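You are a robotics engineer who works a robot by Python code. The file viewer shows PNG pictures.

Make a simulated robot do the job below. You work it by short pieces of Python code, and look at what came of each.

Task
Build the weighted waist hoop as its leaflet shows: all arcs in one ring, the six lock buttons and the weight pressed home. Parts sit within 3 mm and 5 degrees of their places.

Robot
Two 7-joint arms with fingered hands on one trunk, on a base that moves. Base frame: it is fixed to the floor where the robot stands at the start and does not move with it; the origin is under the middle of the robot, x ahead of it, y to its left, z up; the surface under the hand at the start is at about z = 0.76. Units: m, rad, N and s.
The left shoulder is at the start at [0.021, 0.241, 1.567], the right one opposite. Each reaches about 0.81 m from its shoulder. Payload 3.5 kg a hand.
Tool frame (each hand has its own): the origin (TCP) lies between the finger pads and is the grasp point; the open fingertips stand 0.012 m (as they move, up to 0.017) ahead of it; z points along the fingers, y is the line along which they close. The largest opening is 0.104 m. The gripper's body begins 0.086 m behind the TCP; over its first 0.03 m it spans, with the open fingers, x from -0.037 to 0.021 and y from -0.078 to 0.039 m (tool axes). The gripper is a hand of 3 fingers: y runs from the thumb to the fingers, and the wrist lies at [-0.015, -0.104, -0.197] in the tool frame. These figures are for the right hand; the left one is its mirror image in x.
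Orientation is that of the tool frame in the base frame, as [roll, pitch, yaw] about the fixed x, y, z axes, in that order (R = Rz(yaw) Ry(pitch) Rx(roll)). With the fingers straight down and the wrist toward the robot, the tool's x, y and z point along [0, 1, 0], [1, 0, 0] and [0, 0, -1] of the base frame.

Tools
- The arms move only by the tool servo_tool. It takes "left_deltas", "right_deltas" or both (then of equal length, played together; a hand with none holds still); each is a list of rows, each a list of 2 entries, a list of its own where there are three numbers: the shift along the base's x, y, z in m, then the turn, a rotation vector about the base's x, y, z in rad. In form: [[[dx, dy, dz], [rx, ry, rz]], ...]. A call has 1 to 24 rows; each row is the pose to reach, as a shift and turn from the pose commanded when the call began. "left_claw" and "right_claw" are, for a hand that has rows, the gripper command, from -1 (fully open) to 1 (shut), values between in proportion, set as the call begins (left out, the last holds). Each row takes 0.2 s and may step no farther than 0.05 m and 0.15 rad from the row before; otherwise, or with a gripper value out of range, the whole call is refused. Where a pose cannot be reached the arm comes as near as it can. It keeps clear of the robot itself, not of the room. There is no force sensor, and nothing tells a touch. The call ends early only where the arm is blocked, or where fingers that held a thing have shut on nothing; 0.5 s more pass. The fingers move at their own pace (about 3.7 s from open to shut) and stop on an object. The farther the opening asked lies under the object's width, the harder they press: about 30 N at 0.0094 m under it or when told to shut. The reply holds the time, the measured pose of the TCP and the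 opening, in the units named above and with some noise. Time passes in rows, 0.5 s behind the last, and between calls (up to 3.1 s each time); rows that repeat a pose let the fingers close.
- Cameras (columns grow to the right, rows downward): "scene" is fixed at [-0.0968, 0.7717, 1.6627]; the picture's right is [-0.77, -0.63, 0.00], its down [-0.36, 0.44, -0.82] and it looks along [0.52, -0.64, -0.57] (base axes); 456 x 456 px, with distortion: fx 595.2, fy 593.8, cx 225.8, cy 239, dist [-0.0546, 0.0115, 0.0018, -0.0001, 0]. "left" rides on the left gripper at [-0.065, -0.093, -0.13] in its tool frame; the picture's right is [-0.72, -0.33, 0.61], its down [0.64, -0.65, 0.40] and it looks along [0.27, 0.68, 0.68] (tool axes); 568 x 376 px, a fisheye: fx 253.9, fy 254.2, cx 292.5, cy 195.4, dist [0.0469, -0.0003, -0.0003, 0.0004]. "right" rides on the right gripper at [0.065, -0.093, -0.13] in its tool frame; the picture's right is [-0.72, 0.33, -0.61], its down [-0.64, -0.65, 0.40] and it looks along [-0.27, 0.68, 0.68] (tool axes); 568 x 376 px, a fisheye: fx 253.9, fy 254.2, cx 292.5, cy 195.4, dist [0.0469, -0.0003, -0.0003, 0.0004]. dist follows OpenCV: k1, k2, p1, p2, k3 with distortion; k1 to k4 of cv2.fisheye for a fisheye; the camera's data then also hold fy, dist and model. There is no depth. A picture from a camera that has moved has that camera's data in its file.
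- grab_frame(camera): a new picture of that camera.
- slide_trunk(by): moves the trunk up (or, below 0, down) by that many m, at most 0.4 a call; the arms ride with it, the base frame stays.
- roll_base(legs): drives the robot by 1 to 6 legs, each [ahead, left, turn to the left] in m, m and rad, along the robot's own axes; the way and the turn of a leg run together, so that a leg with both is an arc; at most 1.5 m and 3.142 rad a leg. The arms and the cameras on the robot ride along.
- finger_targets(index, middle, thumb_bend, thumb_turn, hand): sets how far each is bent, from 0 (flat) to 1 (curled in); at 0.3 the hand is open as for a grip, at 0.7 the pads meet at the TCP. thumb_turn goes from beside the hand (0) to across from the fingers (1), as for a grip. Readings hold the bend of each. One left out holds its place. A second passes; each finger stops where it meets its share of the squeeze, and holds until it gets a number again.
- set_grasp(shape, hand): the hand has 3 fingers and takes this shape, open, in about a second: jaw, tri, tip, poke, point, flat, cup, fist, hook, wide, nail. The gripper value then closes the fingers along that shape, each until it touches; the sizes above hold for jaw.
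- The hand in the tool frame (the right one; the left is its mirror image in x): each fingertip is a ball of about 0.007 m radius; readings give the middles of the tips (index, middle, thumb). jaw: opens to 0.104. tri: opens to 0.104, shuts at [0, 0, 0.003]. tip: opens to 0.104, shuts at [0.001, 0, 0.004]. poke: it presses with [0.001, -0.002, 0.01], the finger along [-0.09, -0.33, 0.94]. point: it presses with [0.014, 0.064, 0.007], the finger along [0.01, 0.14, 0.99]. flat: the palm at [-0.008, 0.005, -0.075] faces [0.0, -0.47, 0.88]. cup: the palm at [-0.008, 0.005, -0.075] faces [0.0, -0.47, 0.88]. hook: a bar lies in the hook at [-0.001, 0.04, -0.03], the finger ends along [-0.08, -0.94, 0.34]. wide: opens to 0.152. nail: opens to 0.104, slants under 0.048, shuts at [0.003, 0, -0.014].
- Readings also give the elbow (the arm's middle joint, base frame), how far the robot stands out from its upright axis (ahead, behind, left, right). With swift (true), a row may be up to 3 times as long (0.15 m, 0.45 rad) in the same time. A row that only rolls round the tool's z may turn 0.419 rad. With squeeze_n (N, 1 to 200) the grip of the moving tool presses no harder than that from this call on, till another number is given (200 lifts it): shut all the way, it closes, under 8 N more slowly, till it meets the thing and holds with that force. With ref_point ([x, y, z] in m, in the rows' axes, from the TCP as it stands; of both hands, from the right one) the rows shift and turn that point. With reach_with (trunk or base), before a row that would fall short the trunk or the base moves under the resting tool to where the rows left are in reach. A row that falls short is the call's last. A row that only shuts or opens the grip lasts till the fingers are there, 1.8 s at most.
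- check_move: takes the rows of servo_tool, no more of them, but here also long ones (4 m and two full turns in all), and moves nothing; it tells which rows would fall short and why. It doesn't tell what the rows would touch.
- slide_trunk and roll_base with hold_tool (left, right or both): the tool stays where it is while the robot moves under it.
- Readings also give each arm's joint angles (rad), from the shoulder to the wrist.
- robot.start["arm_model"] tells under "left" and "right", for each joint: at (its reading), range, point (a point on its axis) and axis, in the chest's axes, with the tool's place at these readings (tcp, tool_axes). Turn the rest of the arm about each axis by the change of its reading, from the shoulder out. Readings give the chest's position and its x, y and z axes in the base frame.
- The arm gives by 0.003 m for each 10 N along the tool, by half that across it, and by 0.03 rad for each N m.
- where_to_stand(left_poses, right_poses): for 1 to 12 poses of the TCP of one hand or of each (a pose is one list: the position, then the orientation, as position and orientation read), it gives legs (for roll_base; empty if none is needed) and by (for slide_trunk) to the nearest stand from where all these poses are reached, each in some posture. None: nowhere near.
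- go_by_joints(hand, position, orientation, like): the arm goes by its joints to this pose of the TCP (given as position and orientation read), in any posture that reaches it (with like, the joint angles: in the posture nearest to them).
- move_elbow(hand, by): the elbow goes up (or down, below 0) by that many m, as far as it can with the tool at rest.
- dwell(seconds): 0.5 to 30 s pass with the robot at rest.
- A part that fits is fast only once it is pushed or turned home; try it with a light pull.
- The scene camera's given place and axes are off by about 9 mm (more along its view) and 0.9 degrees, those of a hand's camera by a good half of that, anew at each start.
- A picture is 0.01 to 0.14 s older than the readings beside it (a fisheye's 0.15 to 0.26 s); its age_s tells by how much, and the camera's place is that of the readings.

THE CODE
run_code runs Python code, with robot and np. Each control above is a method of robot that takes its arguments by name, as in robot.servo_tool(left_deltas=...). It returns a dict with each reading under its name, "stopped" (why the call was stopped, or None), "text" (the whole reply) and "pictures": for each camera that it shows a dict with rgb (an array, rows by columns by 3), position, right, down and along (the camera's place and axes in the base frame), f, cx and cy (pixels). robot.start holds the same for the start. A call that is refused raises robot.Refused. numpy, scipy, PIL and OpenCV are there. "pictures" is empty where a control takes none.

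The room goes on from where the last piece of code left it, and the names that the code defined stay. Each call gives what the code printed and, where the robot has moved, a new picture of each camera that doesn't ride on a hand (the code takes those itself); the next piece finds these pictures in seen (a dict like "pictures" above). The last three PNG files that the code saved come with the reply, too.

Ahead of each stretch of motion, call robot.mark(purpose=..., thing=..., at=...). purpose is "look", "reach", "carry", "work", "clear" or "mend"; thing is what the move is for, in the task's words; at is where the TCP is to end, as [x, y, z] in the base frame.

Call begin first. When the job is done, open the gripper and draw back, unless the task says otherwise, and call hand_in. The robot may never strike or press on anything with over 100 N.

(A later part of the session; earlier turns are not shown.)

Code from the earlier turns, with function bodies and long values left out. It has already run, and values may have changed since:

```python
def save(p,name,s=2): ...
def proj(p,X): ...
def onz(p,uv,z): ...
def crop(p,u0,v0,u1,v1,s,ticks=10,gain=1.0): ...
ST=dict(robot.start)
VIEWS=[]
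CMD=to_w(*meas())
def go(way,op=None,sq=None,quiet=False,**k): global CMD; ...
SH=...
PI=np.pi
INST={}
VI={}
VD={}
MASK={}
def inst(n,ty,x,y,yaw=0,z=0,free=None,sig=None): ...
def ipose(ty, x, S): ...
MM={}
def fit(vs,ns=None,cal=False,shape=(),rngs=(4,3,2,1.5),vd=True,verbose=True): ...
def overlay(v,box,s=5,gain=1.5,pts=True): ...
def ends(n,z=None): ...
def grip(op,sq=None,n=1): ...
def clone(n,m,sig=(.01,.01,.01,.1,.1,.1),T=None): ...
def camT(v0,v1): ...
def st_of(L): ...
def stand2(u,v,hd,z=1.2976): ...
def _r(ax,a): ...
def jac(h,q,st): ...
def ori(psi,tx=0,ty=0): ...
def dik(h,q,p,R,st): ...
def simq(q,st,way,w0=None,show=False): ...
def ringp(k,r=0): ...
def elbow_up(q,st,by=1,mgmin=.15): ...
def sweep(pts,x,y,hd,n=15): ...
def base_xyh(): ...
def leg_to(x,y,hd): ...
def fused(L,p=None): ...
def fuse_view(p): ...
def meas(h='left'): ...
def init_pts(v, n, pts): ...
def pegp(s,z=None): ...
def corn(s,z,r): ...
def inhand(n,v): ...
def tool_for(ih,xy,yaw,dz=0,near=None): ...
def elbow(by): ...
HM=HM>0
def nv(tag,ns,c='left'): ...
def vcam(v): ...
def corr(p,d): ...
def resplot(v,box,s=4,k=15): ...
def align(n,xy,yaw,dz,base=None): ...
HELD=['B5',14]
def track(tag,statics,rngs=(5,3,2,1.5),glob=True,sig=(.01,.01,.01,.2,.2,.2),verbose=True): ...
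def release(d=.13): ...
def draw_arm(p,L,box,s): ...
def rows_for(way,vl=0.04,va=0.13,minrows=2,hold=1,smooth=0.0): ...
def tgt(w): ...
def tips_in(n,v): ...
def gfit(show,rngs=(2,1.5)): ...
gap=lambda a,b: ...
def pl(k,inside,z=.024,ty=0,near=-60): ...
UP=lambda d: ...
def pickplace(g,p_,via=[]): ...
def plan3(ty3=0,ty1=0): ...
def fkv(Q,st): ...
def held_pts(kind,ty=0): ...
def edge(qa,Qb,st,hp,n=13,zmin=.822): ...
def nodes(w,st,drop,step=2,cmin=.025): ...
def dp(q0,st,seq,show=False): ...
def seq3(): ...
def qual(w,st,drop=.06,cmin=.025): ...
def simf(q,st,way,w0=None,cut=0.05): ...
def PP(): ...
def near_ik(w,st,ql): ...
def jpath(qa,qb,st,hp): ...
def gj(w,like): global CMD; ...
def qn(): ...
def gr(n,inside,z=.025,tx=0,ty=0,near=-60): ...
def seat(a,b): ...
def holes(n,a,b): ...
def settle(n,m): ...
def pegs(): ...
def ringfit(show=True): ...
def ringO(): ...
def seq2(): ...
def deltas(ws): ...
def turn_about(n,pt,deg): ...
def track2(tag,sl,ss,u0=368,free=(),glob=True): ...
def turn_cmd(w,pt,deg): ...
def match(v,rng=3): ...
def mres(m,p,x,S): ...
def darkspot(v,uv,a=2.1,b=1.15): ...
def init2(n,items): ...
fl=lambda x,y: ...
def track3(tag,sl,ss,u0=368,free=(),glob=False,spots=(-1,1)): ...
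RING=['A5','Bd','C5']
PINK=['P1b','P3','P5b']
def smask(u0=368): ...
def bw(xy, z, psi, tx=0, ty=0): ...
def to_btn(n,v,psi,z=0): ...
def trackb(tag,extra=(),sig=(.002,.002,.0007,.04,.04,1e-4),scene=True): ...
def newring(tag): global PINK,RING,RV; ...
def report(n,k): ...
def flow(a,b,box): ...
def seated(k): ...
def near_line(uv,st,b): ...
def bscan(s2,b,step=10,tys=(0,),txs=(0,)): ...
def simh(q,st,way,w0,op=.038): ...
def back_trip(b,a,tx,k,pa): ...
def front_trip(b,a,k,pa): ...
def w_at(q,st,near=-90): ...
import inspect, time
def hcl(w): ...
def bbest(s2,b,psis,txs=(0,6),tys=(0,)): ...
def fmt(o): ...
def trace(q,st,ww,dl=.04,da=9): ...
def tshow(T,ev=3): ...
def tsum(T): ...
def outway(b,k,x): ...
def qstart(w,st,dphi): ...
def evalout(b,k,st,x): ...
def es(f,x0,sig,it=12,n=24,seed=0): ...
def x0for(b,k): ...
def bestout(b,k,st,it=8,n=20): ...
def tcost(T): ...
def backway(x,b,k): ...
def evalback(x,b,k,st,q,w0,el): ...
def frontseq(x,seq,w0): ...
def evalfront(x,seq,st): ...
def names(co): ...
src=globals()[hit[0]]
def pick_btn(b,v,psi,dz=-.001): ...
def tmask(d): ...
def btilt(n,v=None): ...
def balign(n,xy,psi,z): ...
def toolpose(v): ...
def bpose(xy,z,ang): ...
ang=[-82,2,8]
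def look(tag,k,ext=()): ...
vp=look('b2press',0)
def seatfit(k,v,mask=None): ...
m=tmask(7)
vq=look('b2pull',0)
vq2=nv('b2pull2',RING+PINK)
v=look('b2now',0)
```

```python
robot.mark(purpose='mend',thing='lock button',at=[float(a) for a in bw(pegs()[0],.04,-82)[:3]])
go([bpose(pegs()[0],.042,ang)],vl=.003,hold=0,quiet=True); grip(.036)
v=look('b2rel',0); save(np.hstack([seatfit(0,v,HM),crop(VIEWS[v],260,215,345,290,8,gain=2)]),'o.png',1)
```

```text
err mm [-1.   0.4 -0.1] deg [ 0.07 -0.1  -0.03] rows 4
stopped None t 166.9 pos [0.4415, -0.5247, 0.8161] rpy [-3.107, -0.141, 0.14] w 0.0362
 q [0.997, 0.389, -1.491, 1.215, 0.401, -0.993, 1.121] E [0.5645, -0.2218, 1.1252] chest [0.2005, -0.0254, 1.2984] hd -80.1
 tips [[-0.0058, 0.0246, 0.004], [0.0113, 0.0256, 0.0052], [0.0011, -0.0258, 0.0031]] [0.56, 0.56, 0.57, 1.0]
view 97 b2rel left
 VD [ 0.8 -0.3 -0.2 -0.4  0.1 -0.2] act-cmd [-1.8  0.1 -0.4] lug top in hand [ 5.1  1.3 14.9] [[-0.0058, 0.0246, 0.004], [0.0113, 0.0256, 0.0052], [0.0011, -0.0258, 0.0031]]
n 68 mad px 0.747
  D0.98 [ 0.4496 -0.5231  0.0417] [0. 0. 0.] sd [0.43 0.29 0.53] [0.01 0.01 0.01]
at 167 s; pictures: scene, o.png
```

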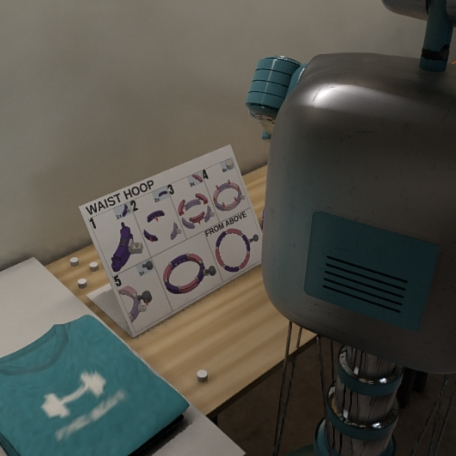

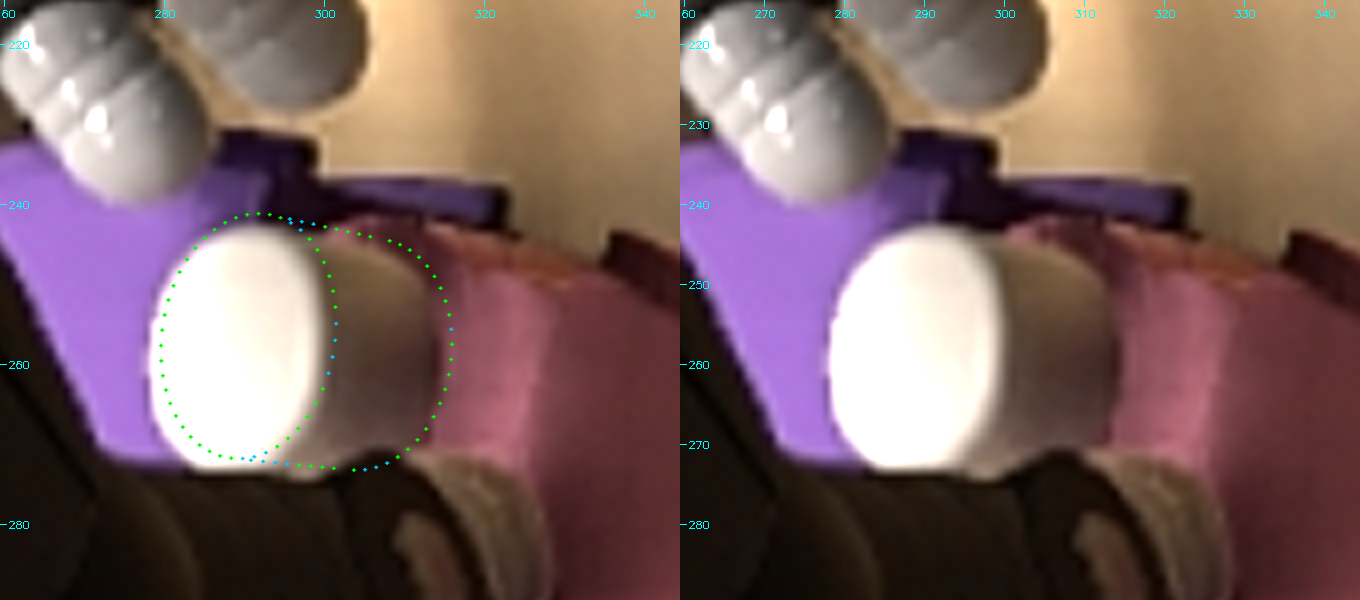

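```python
v=97; inst('L2','btn',*pegs()[0],z=.043,sig=[.0008,.0008,.004,.15,.15,1e-4]); VI[v]=RING+PINK+['L2']
fit([v],ns=['L2'],rngs=(4,3,2,1.5)); print((INST['L2']['x'][:2]-pegs()[0])*1e3,(inhand('L2',v)[0]*1e3).round(1))
newring('i'); VI[v]=RING+PINK+['L2']; fit([v],ns=['L2']+RING+PINK,rngs=(2,1.5),verbose=False); ringfit(); print(INST['L2']['x'],(INST['L2']['x'][:2]-pegs()[0])*1e3,VD[v]*1e3)
save(overlay(v,(260,215,345,290),8,gain=1.6),'o.png',1)
```

```text
n 306 mad px 0.308
  L2 [ 0.4494 -0.5231  0.0427] [-0.32  2.01  0.  ] sd [0.47 0.39 0.56] [0.73 0.62 0.01]
[0.3413 0.3491] [ 6.2 -0.4 11.9]
O [ 0.5526 -0.4149] a -103.37 radial [-1.5 -0.1 -0.4 -1.1 -0.6  1.4] tang [ 0.2  1.2 -0.9 -0.1 -0.  -0.5] gaps [147.9 149.2 150.6]
   off in frame of A [0.  0.  2.2 2.9 2.3 2.9]
[ 0.4498 -0.5224  0.043  -0.0078  0.035   0.    ] [-1.0471  0.5996] [ 0.576  -0.3722  0.3009  0.2334  0.3687  0.0443]
at 167 s; pictures: o.png
```

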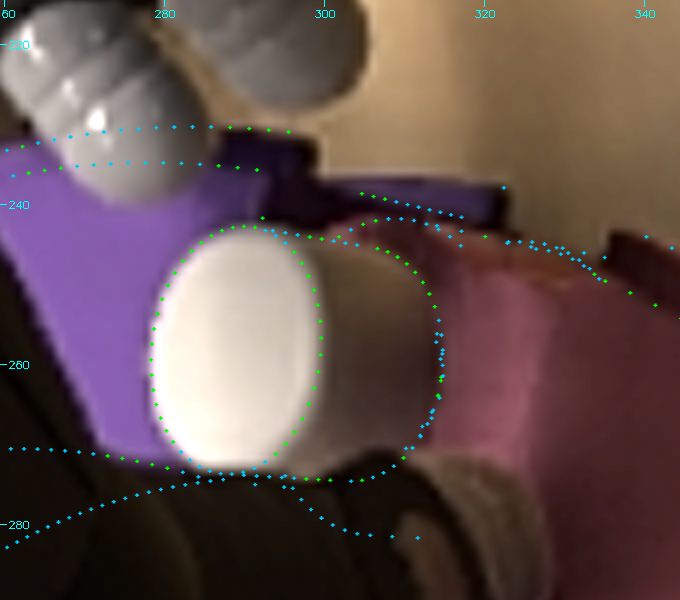

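```python
t_,R_=toolpose(97); OFF=CMD[:3]-t_; HB=np.array([.0012,-.0005,.013]); ang=[-82,0,0]; x=INST['L2']['x']
go([bpose(x[:2],x[2],ang)],vl=.005,va=.06,hold=0,quiet=True); grip(0,20)
def held(b,tag,k=None,sig=(.004,.004,.0007,.1,.1,1e-4),T=None,d=2):
    v=nv(tag,RING+PINK if k is not None else [])
    if k is not None: fit([v],ns=[],rngs=(4,3,2,1.5),verbose=False)
    n=b.split('_')[0]+'_%d'%v; clone(b,n,sig=sig,T=None if T is None else camT(T,v)); keep=VI[v]; VI[v]=[n]; MASK[v]=tmask(d); HELD[:]=[n,v]
    fit([v],ns=[n],rngs=(4,3,2,1.5),vd=False,verbose=False); a,Rb=inhand(n,v)
    print(' inhand',(a*1e3).round(1),'axis',np.degrees(Rb[:2,2]).round(1),'z %.1f'%(INST[n]['x'][2]*1e3),'' if k is None else ((INST[n]['x'][:2]-pegs()[k])*1e3).round(1),ST['left_fingertips'])
    VI[v]=keep+[n]; save(overlay(v,(260,215,345,290),8,gain=1.8),'o.png',1); return n,v
n,v=held('L2','b2regrip',0)
```

```text
err mm [-0.9  0.6 -0.5] deg [ 0.27 -0.14  0.13] rows 5
stopped None t 170.0 pos [0.4493, -0.523, 0.8179] rpy [-3.138, -0.004, 0.142] w 0.015
 q [0.96, 0.482, -1.442, 1.278, 0.417, -0.859, 1.148] E [0.589, -0.2028, 1.123] chest [0.2004, -0.0254, 1.2984] hd -80.1
 tips [[-0.0047, 0.0117, 0.0029], [0.0115, 0.013, 0.0038], [-0.0008, -0.014, 0.0017]] [0.67, 0.65, 0.64, 1.0]
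view 98 b2regrip left
 inhand [ 2.1 -0.3 13.3] axis [ 2.7 -2.7] z 42.8 [-0.4  0.6] [[-0.0047, 0.0117, 0.0029], [0.0115, 0.013, 0.0038], [-0.0008, -0.014, 0.0017]]
at 170 s; pictures: scene, o.png
```

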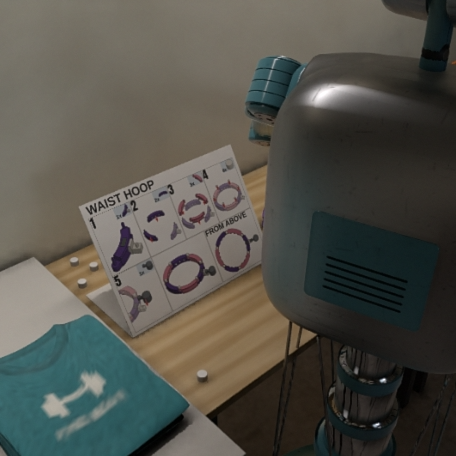

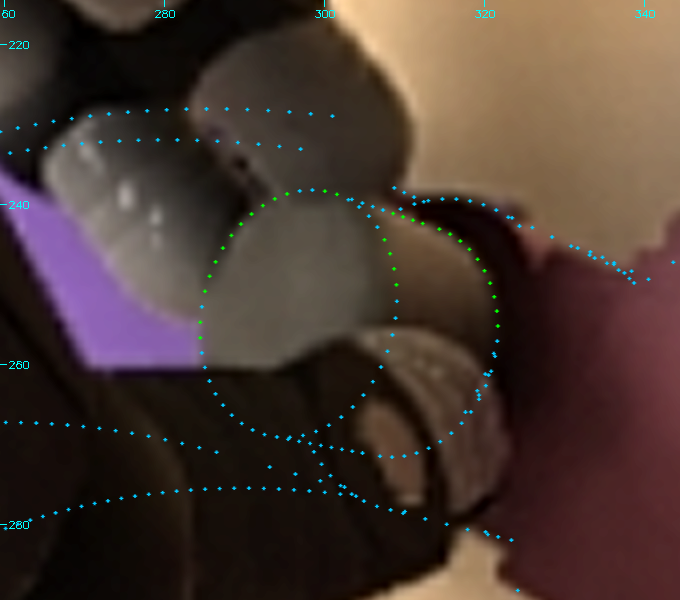

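```python
go([CMD+UP(.011)],vl=.008,hold=1,quiet=True)
n,v=held(HELD[0],'b2clear',0,T=HELD[1],d=1)
```

```text
err mm [-0.1  0.2  0.2] deg [ 0.28 -0.28  0.17] rows 5
view 99 b2clear left
 inhand [ 1.9 -0.8 13.1] axis [ 4.6 -7.9] z 53.8 [-0.7  1.4] [[-0.0047, 0.0117, 0.0029], [0.0115, 0.013, 0.0038], [-0.0008, -0.014, 0.0017]]
at 171 s; pictures: scene, o.png
```

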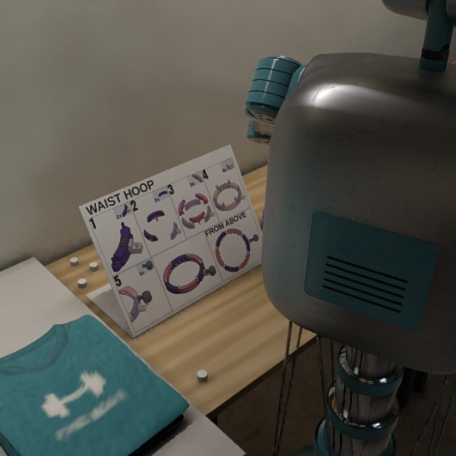

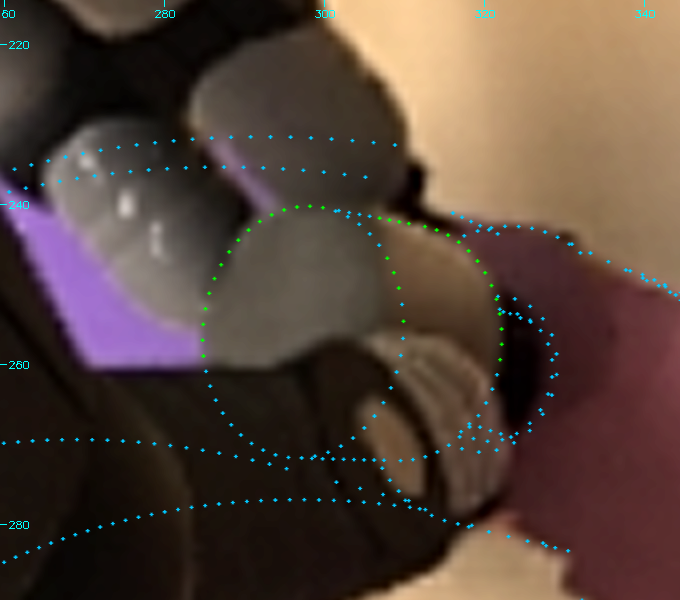

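```python
def aim(v,n):
    global OFF,HB
    OFF=CMD[:3]-toolpose(v)[0]; HB=inhand(n,v)[0]
aim(99,HELD[0]); ang=[-82,2,1.5]; xy=(pegs()[0]+INST['L2']['x'][:2])/2; print(OFF,bpose(xy,.05,ang)-CMD)
robot.mark(purpose='work',thing='lock button',at=[float(a) for a in bpose(xy,.04,ang)[:3]])
go([bpose(xy,.051,ang),bpose(xy,.0315,ang)],vl=.0035,va=.04,hold=1,quiet=True)
vp=look('b2press2',0); save(seatfit(0,vp,tmask(2)),'o.png',1)
```

```text
[0.002  0.0001 0.0006] [-0.     -0.0015 -0.0038  0.      2.      1.5   ]
 err mm [-2.5 -1.7  5.9] deg [-0.32 -0.19  0.09] rows 10
view 100 b2press2 left
 VD [ 0.5 -0.2 -0.  -0.2  0.3 -0.1] act-cmd [-2.9 -1.8  5.9] lug top in hand [ 3.6 -2.1 11.2] [[-0.0076, 0.0088, 0.0032], [0.0105, 0.011, 0.0028], [-0.0002, -0.0158, 0.0022]]
n 31 mad px 0.154
  D0.101 [ 0.451  -0.523   0.0407] [0. 0. 0.] sd [0.38 0.4  0.64] [0.01 0.01 0.01]
at 173 s; pictures: scene, o.png
```

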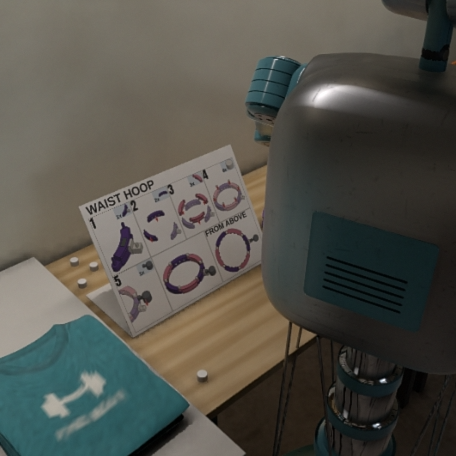

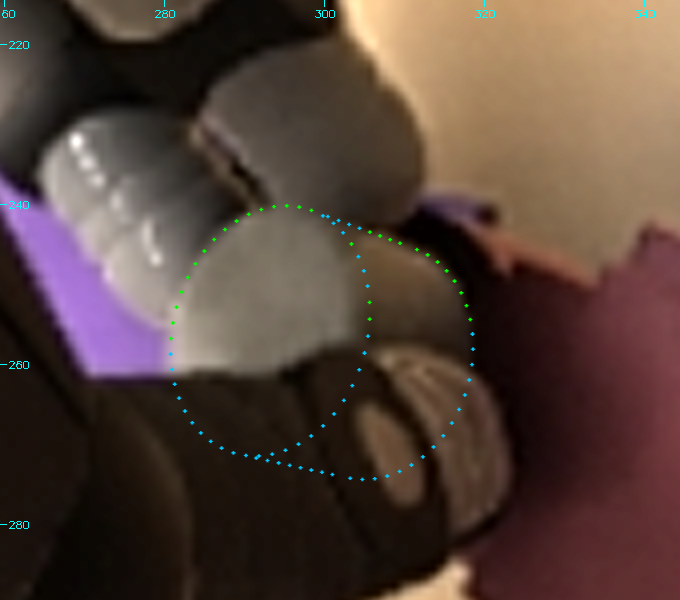

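```python
ZS=CMD[2]+.0065
go([CMD+UP(.0125)],vl=.005,hold=1,quiet=True)
vq=nv('b2pull3',RING+PINK); save(np.hstack([crop(VIEWS[k_],260,215,360,300,6,gain=2.5) for k_ in (vp,vq)]),'o.png',1)
for box in [(334,236,354,256),(312,232,328,246),(420,290,470,350),(304,240,322,254),(380,100,460,180)]: print(box,flow(vp,vq,box))
```

```text
err mm [-0.4 -0.  -0.5] deg [-0.07 -0.23  0.13] rows 6
view 101 b2pull3 left
(334, 236, 354, 256) [ 2.2 -1.2]
(312, 232, 328, 246) [ 2.7 -0.4]
(420, 290, 470, 350) [ 3.7 -1. ]
(304, 240, 322, 254) [ 1.5 -1.3]
(380, 100, 460, 180) [2.4 1.6]
at 175 s; pictures: scene, o.png
```

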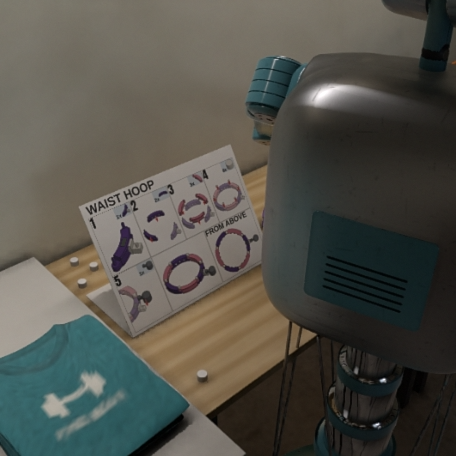

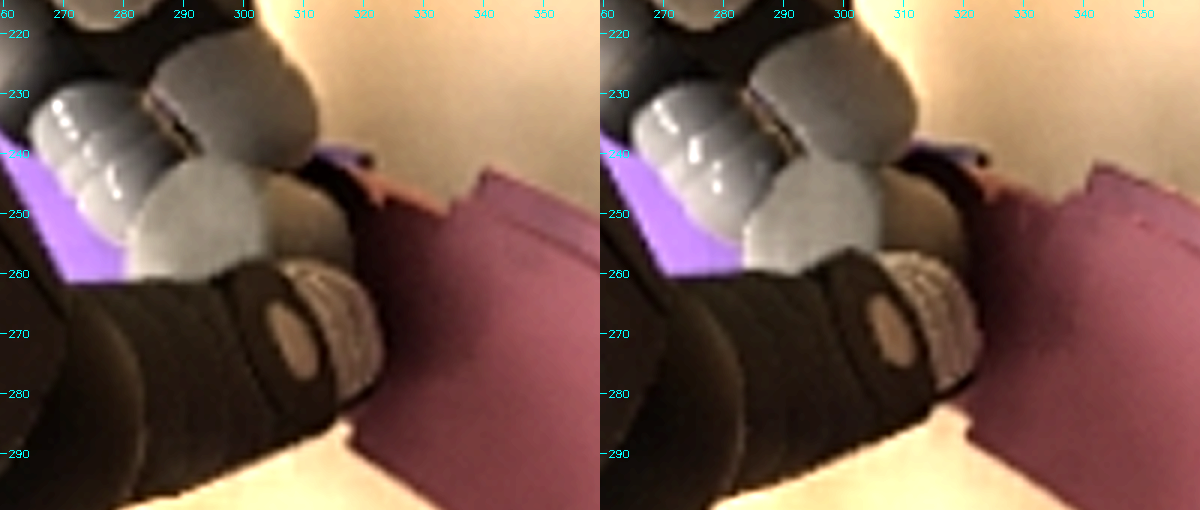

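```python
go([CMD+UP(-.0048)],vl=.004,hold=0,quiet=True)
robot.mark(purpose='clear',thing='lock button',at=[float(a) for a in (CMD+UP(.035))[:3]])
grip(.038)
v=look('b2done',0); save(np.hstack([seatfit(0,v,HM)]),'o.png',1)
newring('j'); VI[v]=RING+PINK; fit([v],ns=RING+PINK,rngs=(2,1.5),verbose=False); ringfit(); save(overlay(v,(150,180,540,376),3.3),'o2.png',1)
```

```text
err mm [-1.5  0.2  0.9] deg [-0.12 -0.21  0.12] rows 4
stopped None t 177.2 pos [0.45, -0.5261, 0.8153] rpy [-3.106, -0.029, 0.143] w 0.0383
 q [0.967, 0.449, -1.435, 1.23, 0.454, -0.883, 1.096] E [0.5837, -0.2093, 1.1231] chest [0.2004, -0.0257, 1.2979] hd -80.1
 tips [[-0.0066, 0.0262, 0.0035], [0.0107, 0.0259, 0.0041], [0.0001, -0.027, 0.0026]] [0.56, 0.56, 0.56, 1.0]
view 102 b2done left
 VD [ 1.4 -0.2 -0.5 -0.7  0.7 -0.7] act-cmd [-1.7 -0.1 -0.3] lug top in hand [ 2.1 -0.5 12.7] [[-0.0066, 0.0262, 0.0035], [0.0107, 0.0259, 0.0041], [0.0001, -0.027, 0.0026]]
n 65 mad px 0.303
  D0.103 [ 0.4514 -0.5222  0.0418] [0. 0. 0.] sd [0.3  0.26 0.47] [0.01 0.01 0.01]
O [ 0.5527 -0.4151] a -103.34 radial [-1.5  0.2 -0.4 -1.1 -0.5  1.5] tang [ 0.4  1.1 -0.9  0.  -0.1 -0.7] gaps [148.2 149.2 151. ]
   off in frame of A [0.  0.  2.3 3.2 2.5 3.3]
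at 177 s; pictures: scene, o.png, o2.png
```

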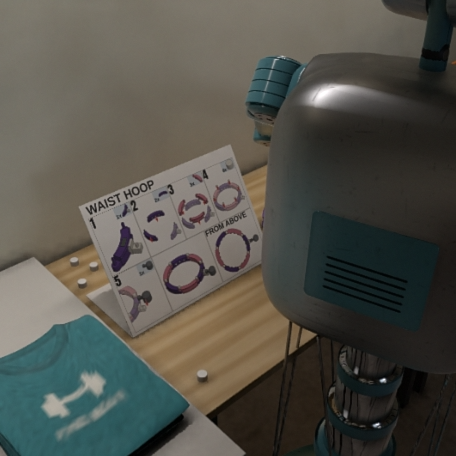

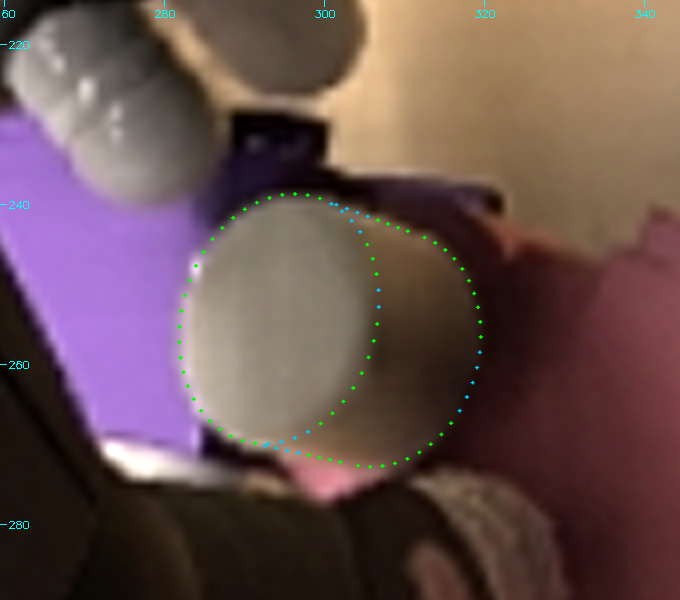

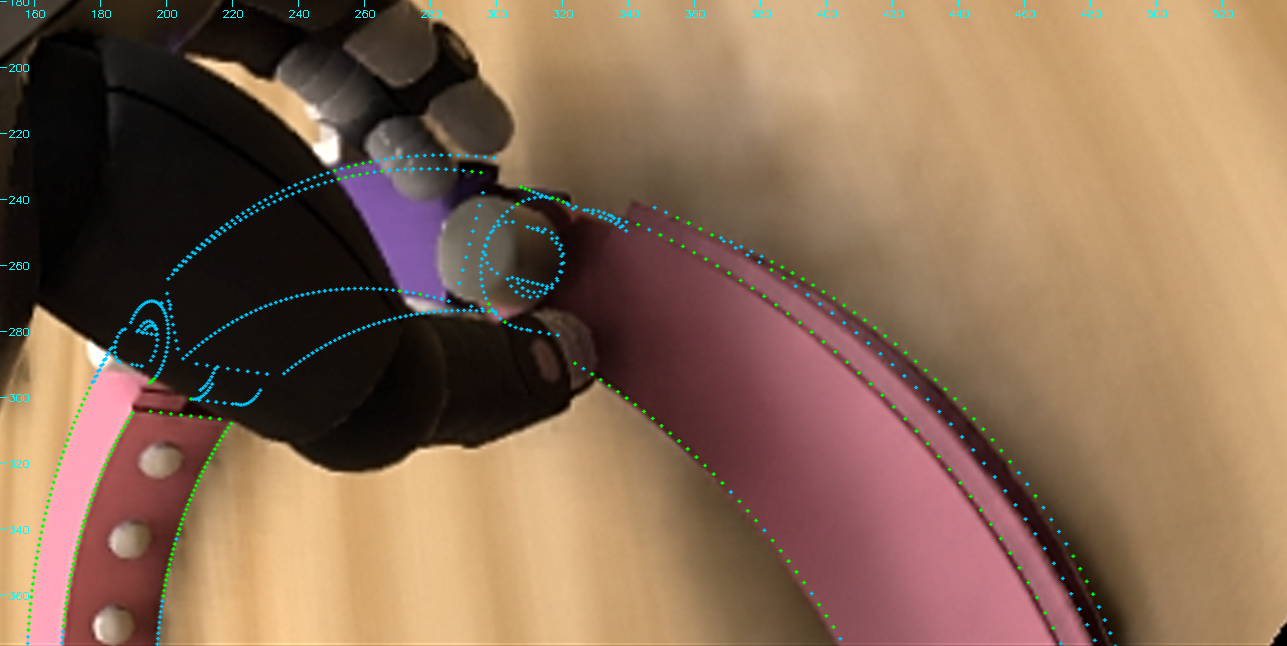

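```python
def holes(): return np.roll(np.concatenate([ends(n) for n in PINK])[:,:2],1,0)
print(PINK,RING,((holes()-pegs())*1e3).round(1))
def zfit(v,xy,z0=.041):
    nm='Z'; inst(nm,'btn',*xy,z=z0,sig=[.00015,.00015,.004,.02,.02,1e-4]); keep=VI[v]; VI[v]=[nm]; fit([v],ns=[nm],rngs=(3,2,1.5),vd=False,verbose=False); VI[v]=keep; return round(INST[nm]['x'][2]*1e3,1)
for v,k in ((81,1),(97,0),(102,0),(100,0)):
    rn=[n for n in VI[v] if INST[n.lstrip('-')]['ty'] in('A','purple')]; pn=[n for n in VI[v] if INST[n.lstrip('-')]['ty']=='pink']
    pe=np.concatenate([ends(n) for n in rn])[:,:2]; ho=np.concatenate([ends(n) for n in pn])[:,:2]; f=lambda A:A[np.linalg.norm(A-pegs()[k],axis=1).argmin()]
    print(v,'on peg',zfit(v,f(pe)),'on hole',zfit(v,f(ho)),f(pe),f(ho))
save(np.hstack([crop(VIEWS[k_],270,225,345,290,8,gain=3.5) for k_ in (97,102)]),'o.png',1)
```

```text
['P1b.j', 'P3.j', 'P5b.j'] ['A5.j', 'Bd.j', 'C5.j'] [[-0.1  1.7]
 [-0.2 -2.4]
 [-0.8  0.7]
 [ 0.5 -0.5]
 [-0.2 -0.1]
 [ 0.9  1. ]]
81 on peg 39.5 on hole 39.0 [ 0.5951 -0.5578] [ 0.5948 -0.5585]
97 on peg 41.9 on hole 42.7 [ 0.4508 -0.523 ] [ 0.4504 -0.522 ]
102 on peg 41.9 on hole 43.7 [ 0.4511 -0.5233] [ 0.451  -0.5217]
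100 on peg 41.0 on hole 42.0 [ 0.4508 -0.523 ] [ 0.4504 -0.522 ]
at 177 s; pictures: o.png
```

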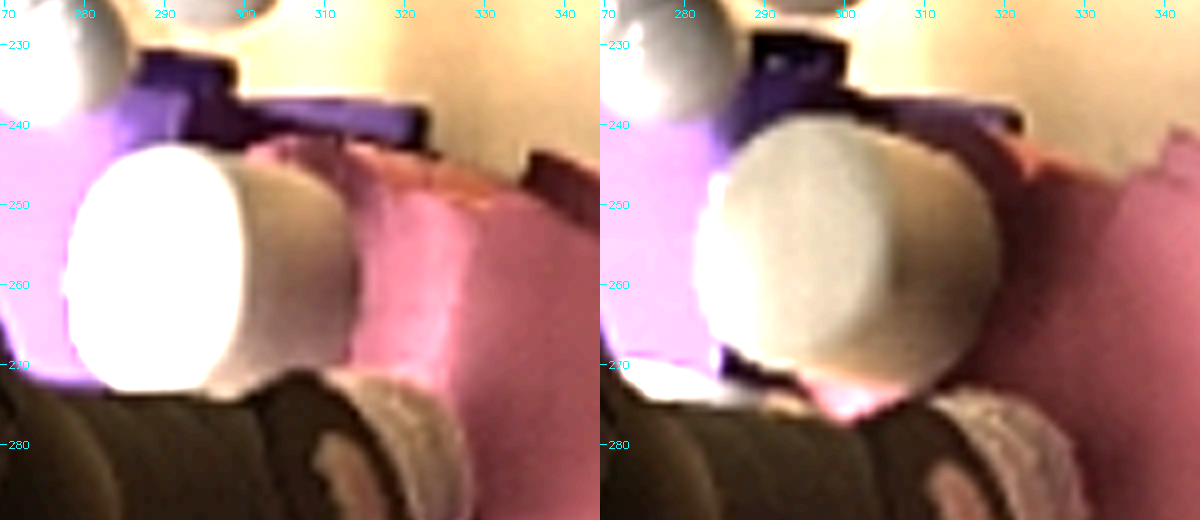

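```python
w=CMD+UP(.045); w[4:]=0; w[3]=-86; w[1]+=.012; w[0]+=.004
go([CMD+UP(.022),w],vl=.02,hold=1,smooth=.5,quiet=True)
v=look('b2up',0); save(overlay(v,(150,180,540,376),3.3),'o2.png',1); save(np.hstack([crop(VIEWS[81],300,230,375,295,8,gain=2.5),crop(VIEWS[v],300,220,375,285,8,gain=2.5)]),'o.png',1)
```

```text
err mm [-0.7 -1.7  0.5] deg [ 0.1  -0.27  0.17] rows 6
view 103 b2up left
 VD [ 1.2 -0.7 -0.5 -0.2  0.9 -0.7] act-cmd [-2.5 -1.3  0.1] lug top in hand [-1.6  9.9 57.9] [[-0.0066, 0.0262, 0.0035], [0.0107, 0.0259, 0.0041], [0.0001, -0.027, 0.0026]]
at 179 s; pictures: scene, o2.png, o.png
```

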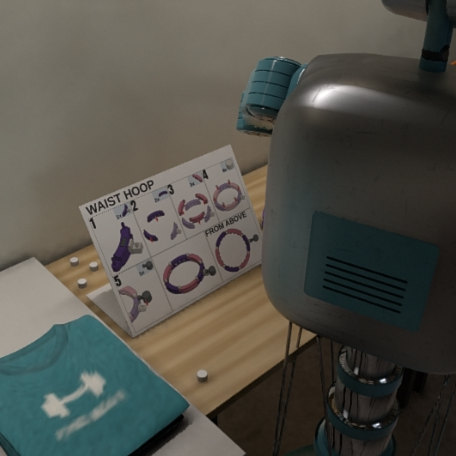

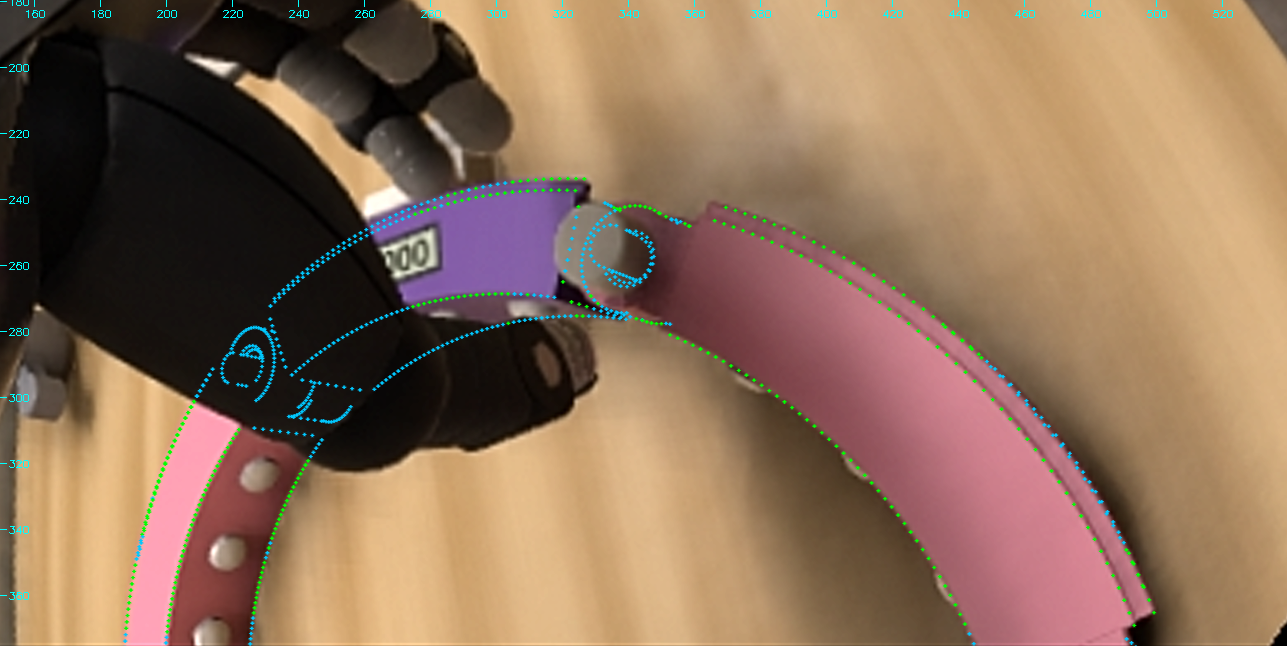

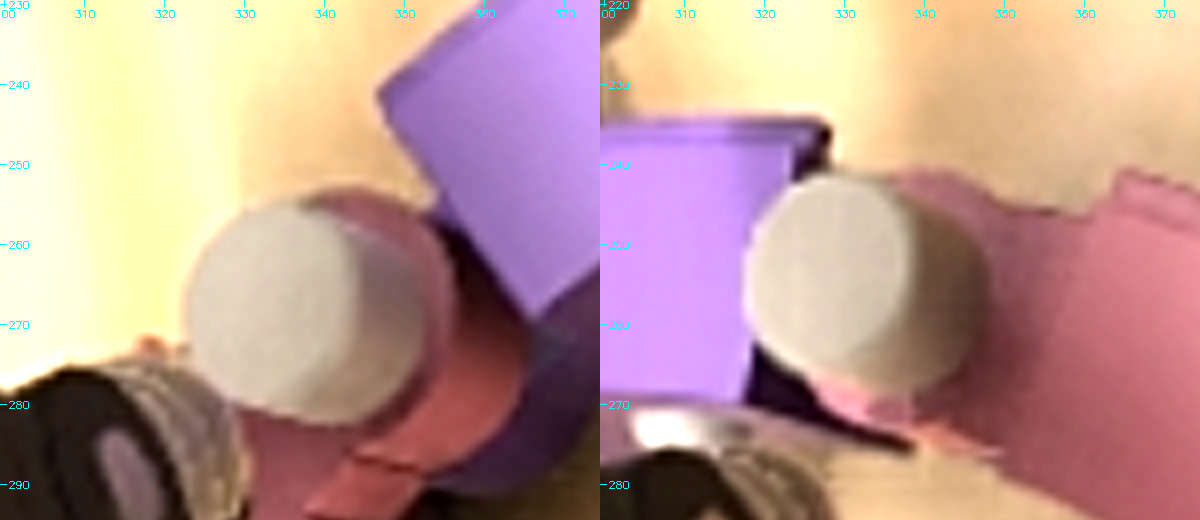

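```python
def lpts(n,x):
    I=INST[n]
    if I['ty']=='btn': return x[None,:2]
    R,t=ipose(I['ty'],x,SH); return (np.array([[SH['R']*np.cos(PI/6),s*SH['R']*.5,.03] for s in (-1,1)])@R.T+t)[:,:2]
def links(nn,ix,Hs,gs):
    for a in nn:
        if INST[a]['ty']=='pink' or a[0]=='D':
            for b in nn:
                if INST[b]['ty'] not in('A','purple') or a.split('.')[-1]!=b.split('.')[-1]: continue
                xa,xb=INST[a]['x'],INST[b]['x']; A,B=lpts(a,xa),lpts(b,xb)
                for i in range(len(A)):
                    for j in range(2):
                        e=A[i]-B[j]
                        if np.linalg.norm(e)>.008: continue
                        J=np.array([(lpts(a,xa+1e-6*d)[i]-A[i])/1e-6 for d in np.eye(6)]+[-(lpts(b,xb+1e-6*d)[j]-B[j])/1e-6 for d in np.eye(6)]).T
                        cols=np.r_[ix['i',a],ix['i',b]]; w=1/(.0002 if a[0]=='D' else .0004)**2; Hs[np.ix_(cols,cols)]+=w*J.T@J; gs[cols]+=w*J.T@e
fs=src[src.index('def fit('):src.index('def overlay')].replace("            Cov=np.linalg.inv(Hs)","            links(nn,ix,Hs,gs); Cov=np.linalg.inv(Hs)"); exec(fs,globals())
ON=[0,1]
def ring2(tag,vs,rngs=(3,2,1.5,1.5),sig=.0015):
    global BT
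    newring(tag); BT=[]
    for n in RING+PINK: INST[n]['sig']=np.array([sig,sig,1e-5,1e-4,1e-4,sig*8])
    for k in ON: nm='D%d.%s'%(k,tag); inst(nm,'btn',*pegs()[k],z=.0405,sig=[.003,.003,.003,.02,.02,1e-4]); BT.append(nm)
    for v in vs: VI[v]=RING+PINK+BT
    fit(vs,ns=RING+PINK+BT,rngs=rngs,verbose=False); ringfit(); print(' buttons z',[(n[:2],round(INST[n]['x'][2]*1e3,1),round(INST[n]['sd'][2]*1e3,1),np.degrees(INST[n]['x'][3:5]).round(1)) for n in BT],'VD',[(VD[v]*1e3).round(1) for v in vs])
ring2('k',[102,103]); print(((holes()-pegs())*1e3).round(1).tolist(),pegs()[:2])
save(overlay(103,(300,220,375,285),10,gain=2.2),'o.png',1)
```

```text
O [ 0.5536 -0.4152] a -103.15 radial [-2.5  2.9 -1.6 -0.4  0.6  0.9] tang [ 0.6  0.3 -0.7  0.5  0.1 -0.7] gaps [149.9 149.8 150.3]
   off in frame of A [ 0.   0.   8.  10.   9.6  7.1]
 buttons z [('D0', np.float64(41.4), np.float64(0.4), array([1.2, 1.9])), ('D1', np.float64(40.6), np.float64(0.3), array([-0.4,  0. ]))] VD [array([ 0.1,  0. ,  0.2, -0. ,  0.3,  0. ]), array([ 0.6, -0. , -0.1, -0.2,  0.5, -0. ])]
[[0.2, 0.3], [-0.1, -0.0], [-0.1, 0.1], [0.1, -0.1], [-0.1, 0.0], [0.1, -0.0]] [[ 0.4532 -0.5232]
 [ 0.5982 -0.5615]]
at 179 s; pictures: o.png
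```

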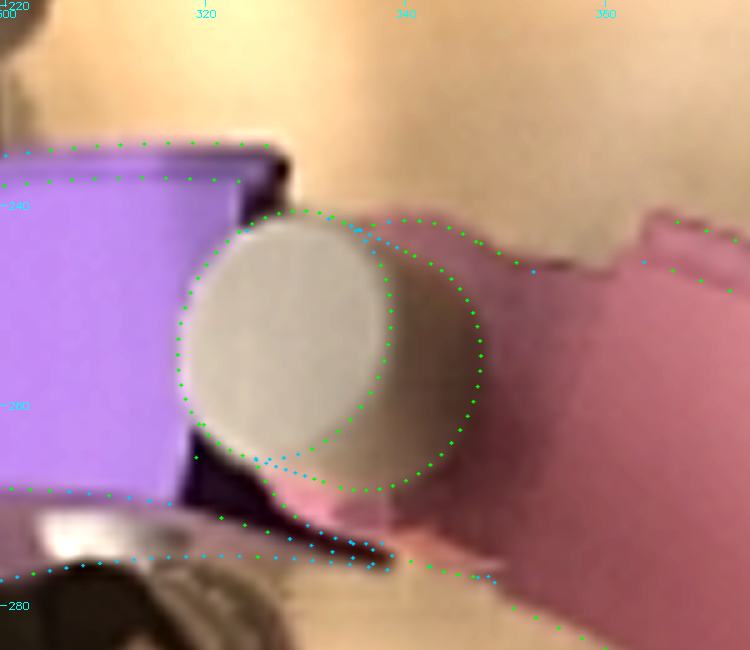

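```python
keep=(list(RING),list(PINK)); RING[:]=[n.split('.')[0]+'.h' for n in RING]; PINK[:]=[n.split('.')[0]+'.h' for n in PINK]
def resid(vs): 
    for v in vs: print('   ',v,[(m['n'].split('.')[0],len(m['r']),round(float(np.median(np.abs(m['r']))),2)) for m in MM[v]])
ON=[1]
for tag,vs in (('t0',[81,82,83,84]),('t1',[91]),('t2',[92]),('t3',[93]),('t4',[96]),('t5',[97]),('t6',[99]),('t7',[100]),('t8',[102]),('t9',[103])):
    for v in vs:
        if VIEWS[v]['cam']=='left': MASK[v]=HM
    if tag=='t8': ON=[0,1]
    print(tag,vs); ring2(tag,vs,rngs=(4,3,2,1.5),sig=.002); print('   ',pegs()[[5,0,1,2]].round(4).tolist()); resid(vs)
save(overlay(103,(170,200,520,376),3.6),'o2.png',1)
```

```text
t0 [81, 82, 83, 84]
O [ 0.552  -0.4149] a -103.47 radial [-0.1 -0.6  0.2 -0.3 -0.6  0.6] tang [-0.   0.4 -0.1 -0.1 -0.1 -0.1] gaps [149.3 149.6 150.3]
   off in frame of A [0.  0.  1.4 1.4 1.5 0.3]
 buttons z [('D1', np.float64(39.7), np.float64(0.3), array([-0.7,  0.1]))] VD [array([ 1.7,  0.9,  2.2,  0.6, -0.2,  0.1]), array([-0.,  0.,  0., -0., -0.,  0.]), array([-0.,  0., -0., -0., -0.,  0.]), array([-1.1, -0.7, -0.3,  0.5, -1.2,  0.8])]
    [[0.4055, -0.3797], [0.4488, -0.5236], [0.5948, -0.558], [0.698, -0.45]]
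    81 [('A5', 235, 0.19), ('P1b', 84, 0.18), ('P5b', 82, 0.17), ('D1', 63, 0.24)]
    82 [('A5', 112, 0.13), ('Bd', 98, 0.14), ('C5', 180, 0.13), ('P1b', 189, 0.14), ('P3', 164, 0.19), ('D1', 51, 0.12)]
    83 [('A5', 125, 0.13), ('Bd', 89, 0.12), ('C5', 177, 0.14), ('P1b', 196, 0.17), ('P3', 92, 0.11), ('D1', 51, 0.1)]
    84 [('P3', 51, 0.23)]
t1 [91]
O [ 0.5526 -0.4151] a -103.2 radial [-0.7 -0.1  0.1 -0.2 -0.5  0.8] tang [-0.1  0.4 -0.2 -0.2  0.2 -0. ] gaps [149.5 150.  150. ]
   off in frame of A [0.  0.  0.6 1.  1.4 1.6]
 buttons z [('D1', np.float64(39.7), np.float64(0.3), array([-0.2, -0.4]))] VD [array([ 0.2, -0. , -0.1, -0. ,  0.4,  0. ])]
    [[0.4058, -0.3806], [0.4503, -0.5238], [0.5963, -0.5584], [0.6987, -0.4496]]
    91 [('A5', 14, 0.26), ('P1b', 136, 0.12), ('P5b', 141, 0.15), ('D1', 41, 0.15)]
t2 [92]
O [ 0.5526 -0.415 ] a -103.16 radial [-1.5  0.9 -0.2 -0.1 -0.4  1.2] tang [-0.   0.3 -0.3 -0.1  0.3 -0.2] gaps [149.9 150.  150. ]
   off in frame of A [0.  0.  3.  4.2 4.5 4.2]
 buttons z [('D1', np.float64(40.5), np.float64(0.3), array([-0.5, -0.7]))] VD [array([ 0.1,  0. ,  0.1, -0. ,  0.2, -0. ])]
    [[0.4054, -0.3804], [0.451, -0.5233], [0.5966, -0.5594], [0.6984, -0.4494]]
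    92 [('P1b', 141, 0.13), ('P5b', 101, 0.12), ('D1', 45, 0.13)]
t3 [93]
O [ 0.5517 -0.4147] a -103.12 radial [-1.6  1.  -0.5  0.4 -1.   1.5] tang [-0.1  0.3 -0.2 -0.1  0.2 -0.1] gaps [149.8 150.  150. ]
   off in frame of A [0.  0.  3.6 4.3 4.8 4.8]
 buttons z [('D1', np.float64(40.4), np.float64(0.3), array([-0.5, -1. ]))] VD [array([-0.1,  0.1,  0.2,  0. , -0.1,  0.2])]
    [[0.4042, -0.3802], [0.4503, -0.5229], [0.5958, -0.5591], [0.6972, -0.4488]]
    93 [('A5', 18, 0.33), ('P1b', 146, 0.12), ('P5b', 103, 0.15), ('D1', 48, 0.16)]
t4 [96]
O [ 0.5524 -0.4144] a -103.08 radial [-2.1  2.1 -1.4  0.4 -0.3  1.1] tang [ 0.2  0.2 -0.4  0.2  0.1 -0.3] gaps [149.9 149.9 149.9]
   off in frame of A [0.  0.  6.4 7.5 7.4 6.1]
 buttons z [('D1', np.float64(40.2), np.float64(0.3), array([-0.4, -0.4]))] VD [array([-0.1, -0.2, -0.2, -0. ,  0.1,  0.1])]
    [[0.4053, -0.3799], [0.4515, -0.5226], [0.5968, -0.5599], [0.697, -0.4484]]
    96 [('A5', 16, 0.33), ('P1b', 146, 0.12), ('P5b', 115, 0.17), ('D1', 46, 0.19)]
t5 [97]
O [ 0.5526 -0.4144] a -102.88 radial [-2.1  2.2 -1.5  0.5 -0.4  1.2] tang [ 0.2  0.2 -0.4  0.2  0.1 -0.3] gaps [149.9 150.  150. ]
   off in frame of A [0.  0.  6.6 7.6 7.6 6.4]
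 buttons z [('D1', np.float64(40.1), np.float64(0.4), array([-0. , -0.2]))] VD [array([0.3, 0. , 0.2, 0.1, 0.1, 0.1])]
    [[0.4053, -0.3804], [0.4522, -0.5229], [0.5976, -0.5598], [0.6973, -0.4479]]
    97 [('A5', 21, 0.17), ('P1b', 123, 0.12), ('P5b', 101, 0.15), ('D1', 23, 0.46)]
t6 [99]
O [ 0.5533 -0.4145] a -103.04 radial [-2.5  2.4 -1.1 -0.1  0.1  1.1] tang [ 0.2  0.2 -0.5  0.2  0.3 -0.4] gaps [150.1 150.  149.9]
   off in frame of A [0.  0.  6.9 8.8 8.8 6.9]
 buttons z [('D1', np.float64(40.1), np.float64(0.3), array([ 0.4, -0.3]))] VD [array([ 0.4,  0.1,  0.2, -0.1,  0.4, -0.3])]
    [[0.4062, -0.38], [0.4528, -0.5225], [0.5979, -0.5602], [0.6982, -0.4485]]
    99 [('A5', 15, 0.31), ('P1b', 147, 0.13), ('P5b', 139, 0.24), ('D1', 35, 0.15)]
t7 [100]
O [ 0.5532 -0.4147] a -103.01 radial [-1.8  2.5 -1.8  0.4  0.3  0.3] tang [ 0.4 -0.  -0.4  0.4 -0.  -0.4] gaps [150.  150.  149.9]
   off in frame of A [0.  0.  7.1 8.1 7.6 5.4]
 buttons z [('D1', np.float64(40.2), np.float64(0.3), array([-0.1, -0.3]))] VD [array([-0.2, -0. , -0.2, -0.2,  0. ,  0.1])]
    [[0.4068, -0.3804], [0.4524, -0.5233], [0.5977, -0.5605], [0.6974, -0.4484]]
    100 [('A5', 18, 0.28), ('P1b', 138, 0.11), ('P5b', 116, 0.17), ('D1', 48, 0.12)]
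t8 [102]
O [ 0.5535 -0.4147] a -103.1 radial [-2.2  2.9 -2.   0.1  0.7  0.2] tang [ 0.5  0.  -0.6  0.5  0.  -0.5] gaps [150.  150.  149.9]
   off in frame of A [0.  0.  8.2 9.7 9.3 6.3]
 buttons z [('D0', np.float64(41.7), np.float64(0.5), array([-0. ,  1.3])), ('D1', np.float64(40.5), np.float64(0.4), array([-0., -0.]))] VD [array([ 0.2,  0. ,  0.1, -0.2,  0.5, -0.2])]
    [[0.4073, -0.3802], [0.453, -0.523], [0.598, -0.561], [0.6975, -0.4488]]
    102 [('A5', 18, 0.39), ('P1b', 129, 0.1), ('P5b', 118, 0.22), ('D0', 69, 0.33), ('D1', 29, 0.22)]
t9 [103]
O [ 0.5539 -0.4153] a -103.07 radial [-2.8  3.5 -2.  -0.2  1.   0.6] tang [ 0.6  0.1 -0.7  0.6  0.1 -0.7] gaps [150.2 150.  150.1]
   off in frame of A [ 0.   0.   9.6 11.8 11.5  7.9]
 buttons z [('D0', np.float64(41.2), np.float64(0.6), array([1.1, 1.5])), ('D1', np.float64(40.5), np.float64(3.0), array([0., 0.]))] VD [array([ 0.3,  0.1,  0. , -0.1,  0.4, -0.2])]
    [[0.4074, -0.3805], [0.4538, -0.5232], [0.5986, -0.5621], [0.6979, -0.4494]]
    103 [('A5', 67, 0.15), ('P1b', 127, 0.15), ('P5b', 153, 0.2), ('D0', 68, 0.22)]
at 179 s; pictures: o2.png
```

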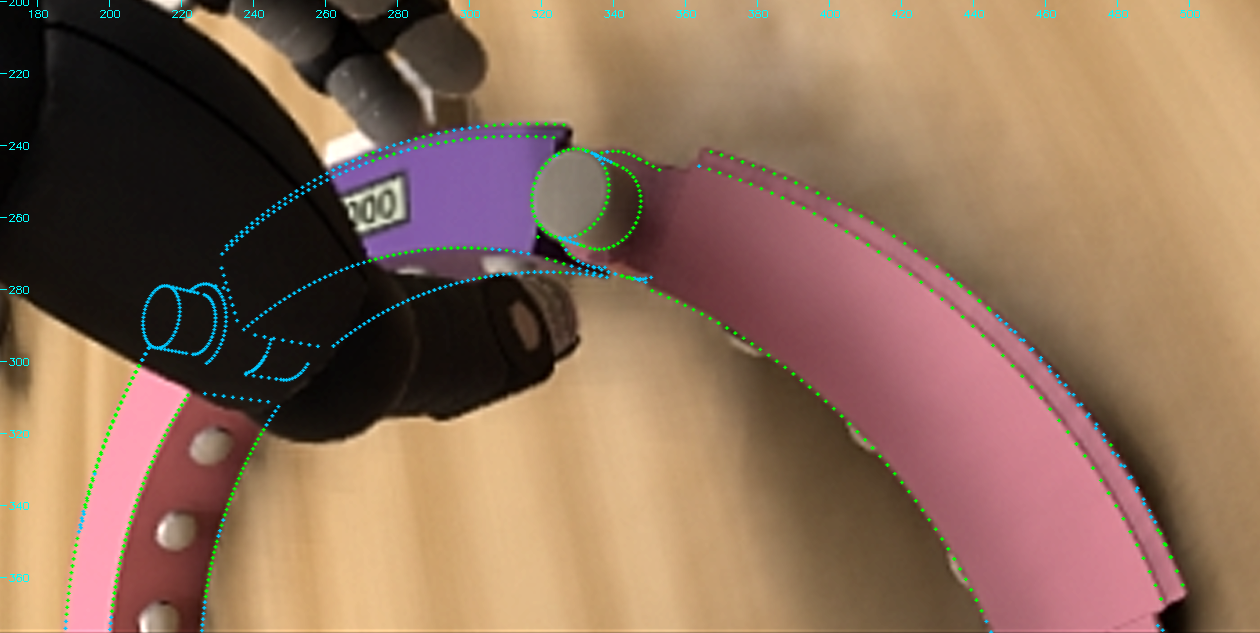

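```python
import io,contextlib
def quiet(f,*a,**k):
    with contextlib.redirect_stdout(io.StringIO()): return f(*a,**k)
def setring(tag): RING[:]=[n.split('.')[0]+'.'+tag for n in RING]; PINK[:]=[n.split('.')[0]+'.'+tag for n in PINK]
for v,tag,on in ((91,'t1',[1]),(97,'t5',[0,1]),(99,'t6',[1]),(100,'t7',[0,1]),(102,'t8',[0,1]),(103,'t9',[0,1])):
    setring(tag); ON=on; MASK[v]=HM if v!=100 else HM&tmask(2)|HM*(np.arange(568)[None]<278)
    for it in range(3): quiet(ring2,tag+'abc'[it],[v],rngs=(3,2,1.5),sig=.003)
    print(v,pegs()[[5,0,1,2]].round(4).tolist(),'Ayaw %.2f'%np.degrees(INST[RING[0]]['x'][5]),[(n[:2],round(INST[n]['x'][2]*1e3,1)) for n in BT],((holes()-pegs())[0]*1e3).round(1))
save(np.hstack([overlay(k_,(270,225,355,290),8,gain=3) for k_ in (97,102)]),'o.png',1)
```

```text
91 [[0.4059, -0.3811], [0.451, -0.5242], [0.597, -0.5586], [0.6993, -0.4494]] Ayaw -103.26 [('D1', np.float64(39.6))] [0.1 0. ]
97 [[0.4054, -0.3802], [0.4519, -0.5227], [0.5972, -0.5597], [0.6971, -0.4477]] Ayaw -104.30 [('D0', np.float64(41.6)), ('D1', np.float64(40.5))] [ 0.3 -0. ]
99 [[0.4066, -0.3795], [0.4527, -0.5222], [0.5978, -0.5602], [0.6988, -0.4492]] Ayaw -104.66 [('D1', np.float64(40.3))] [-0.1 -0.1]
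100 [[0.4069, -0.3802], [0.452, -0.5233], [0.5973, -0.5604], [0.697, -0.4483]] Ayaw -104.34 [('D0', np.float64(40.6)), ('D1', np.float64(40.3))] [0.1 0. ]
102 [[0.4074, -0.3801], [0.4532, -0.5229], [0.5982, -0.5611], [0.6979, -0.4492]] Ayaw -104.78 [('D0', np.float64(41.8)), ('D1', np.float64(40.6))] [ 0.1 -0. ]
103 [[0.4075, -0.3809], [0.454, -0.5235], [0.5988, -0.5625], [0.6983, -0.45]] Ayaw -105.06 [('D0', np.float64(41.1)), ('D1', np.float64(40.5))] [0.2 0.1]
at 179 s; pictures: o.png
```

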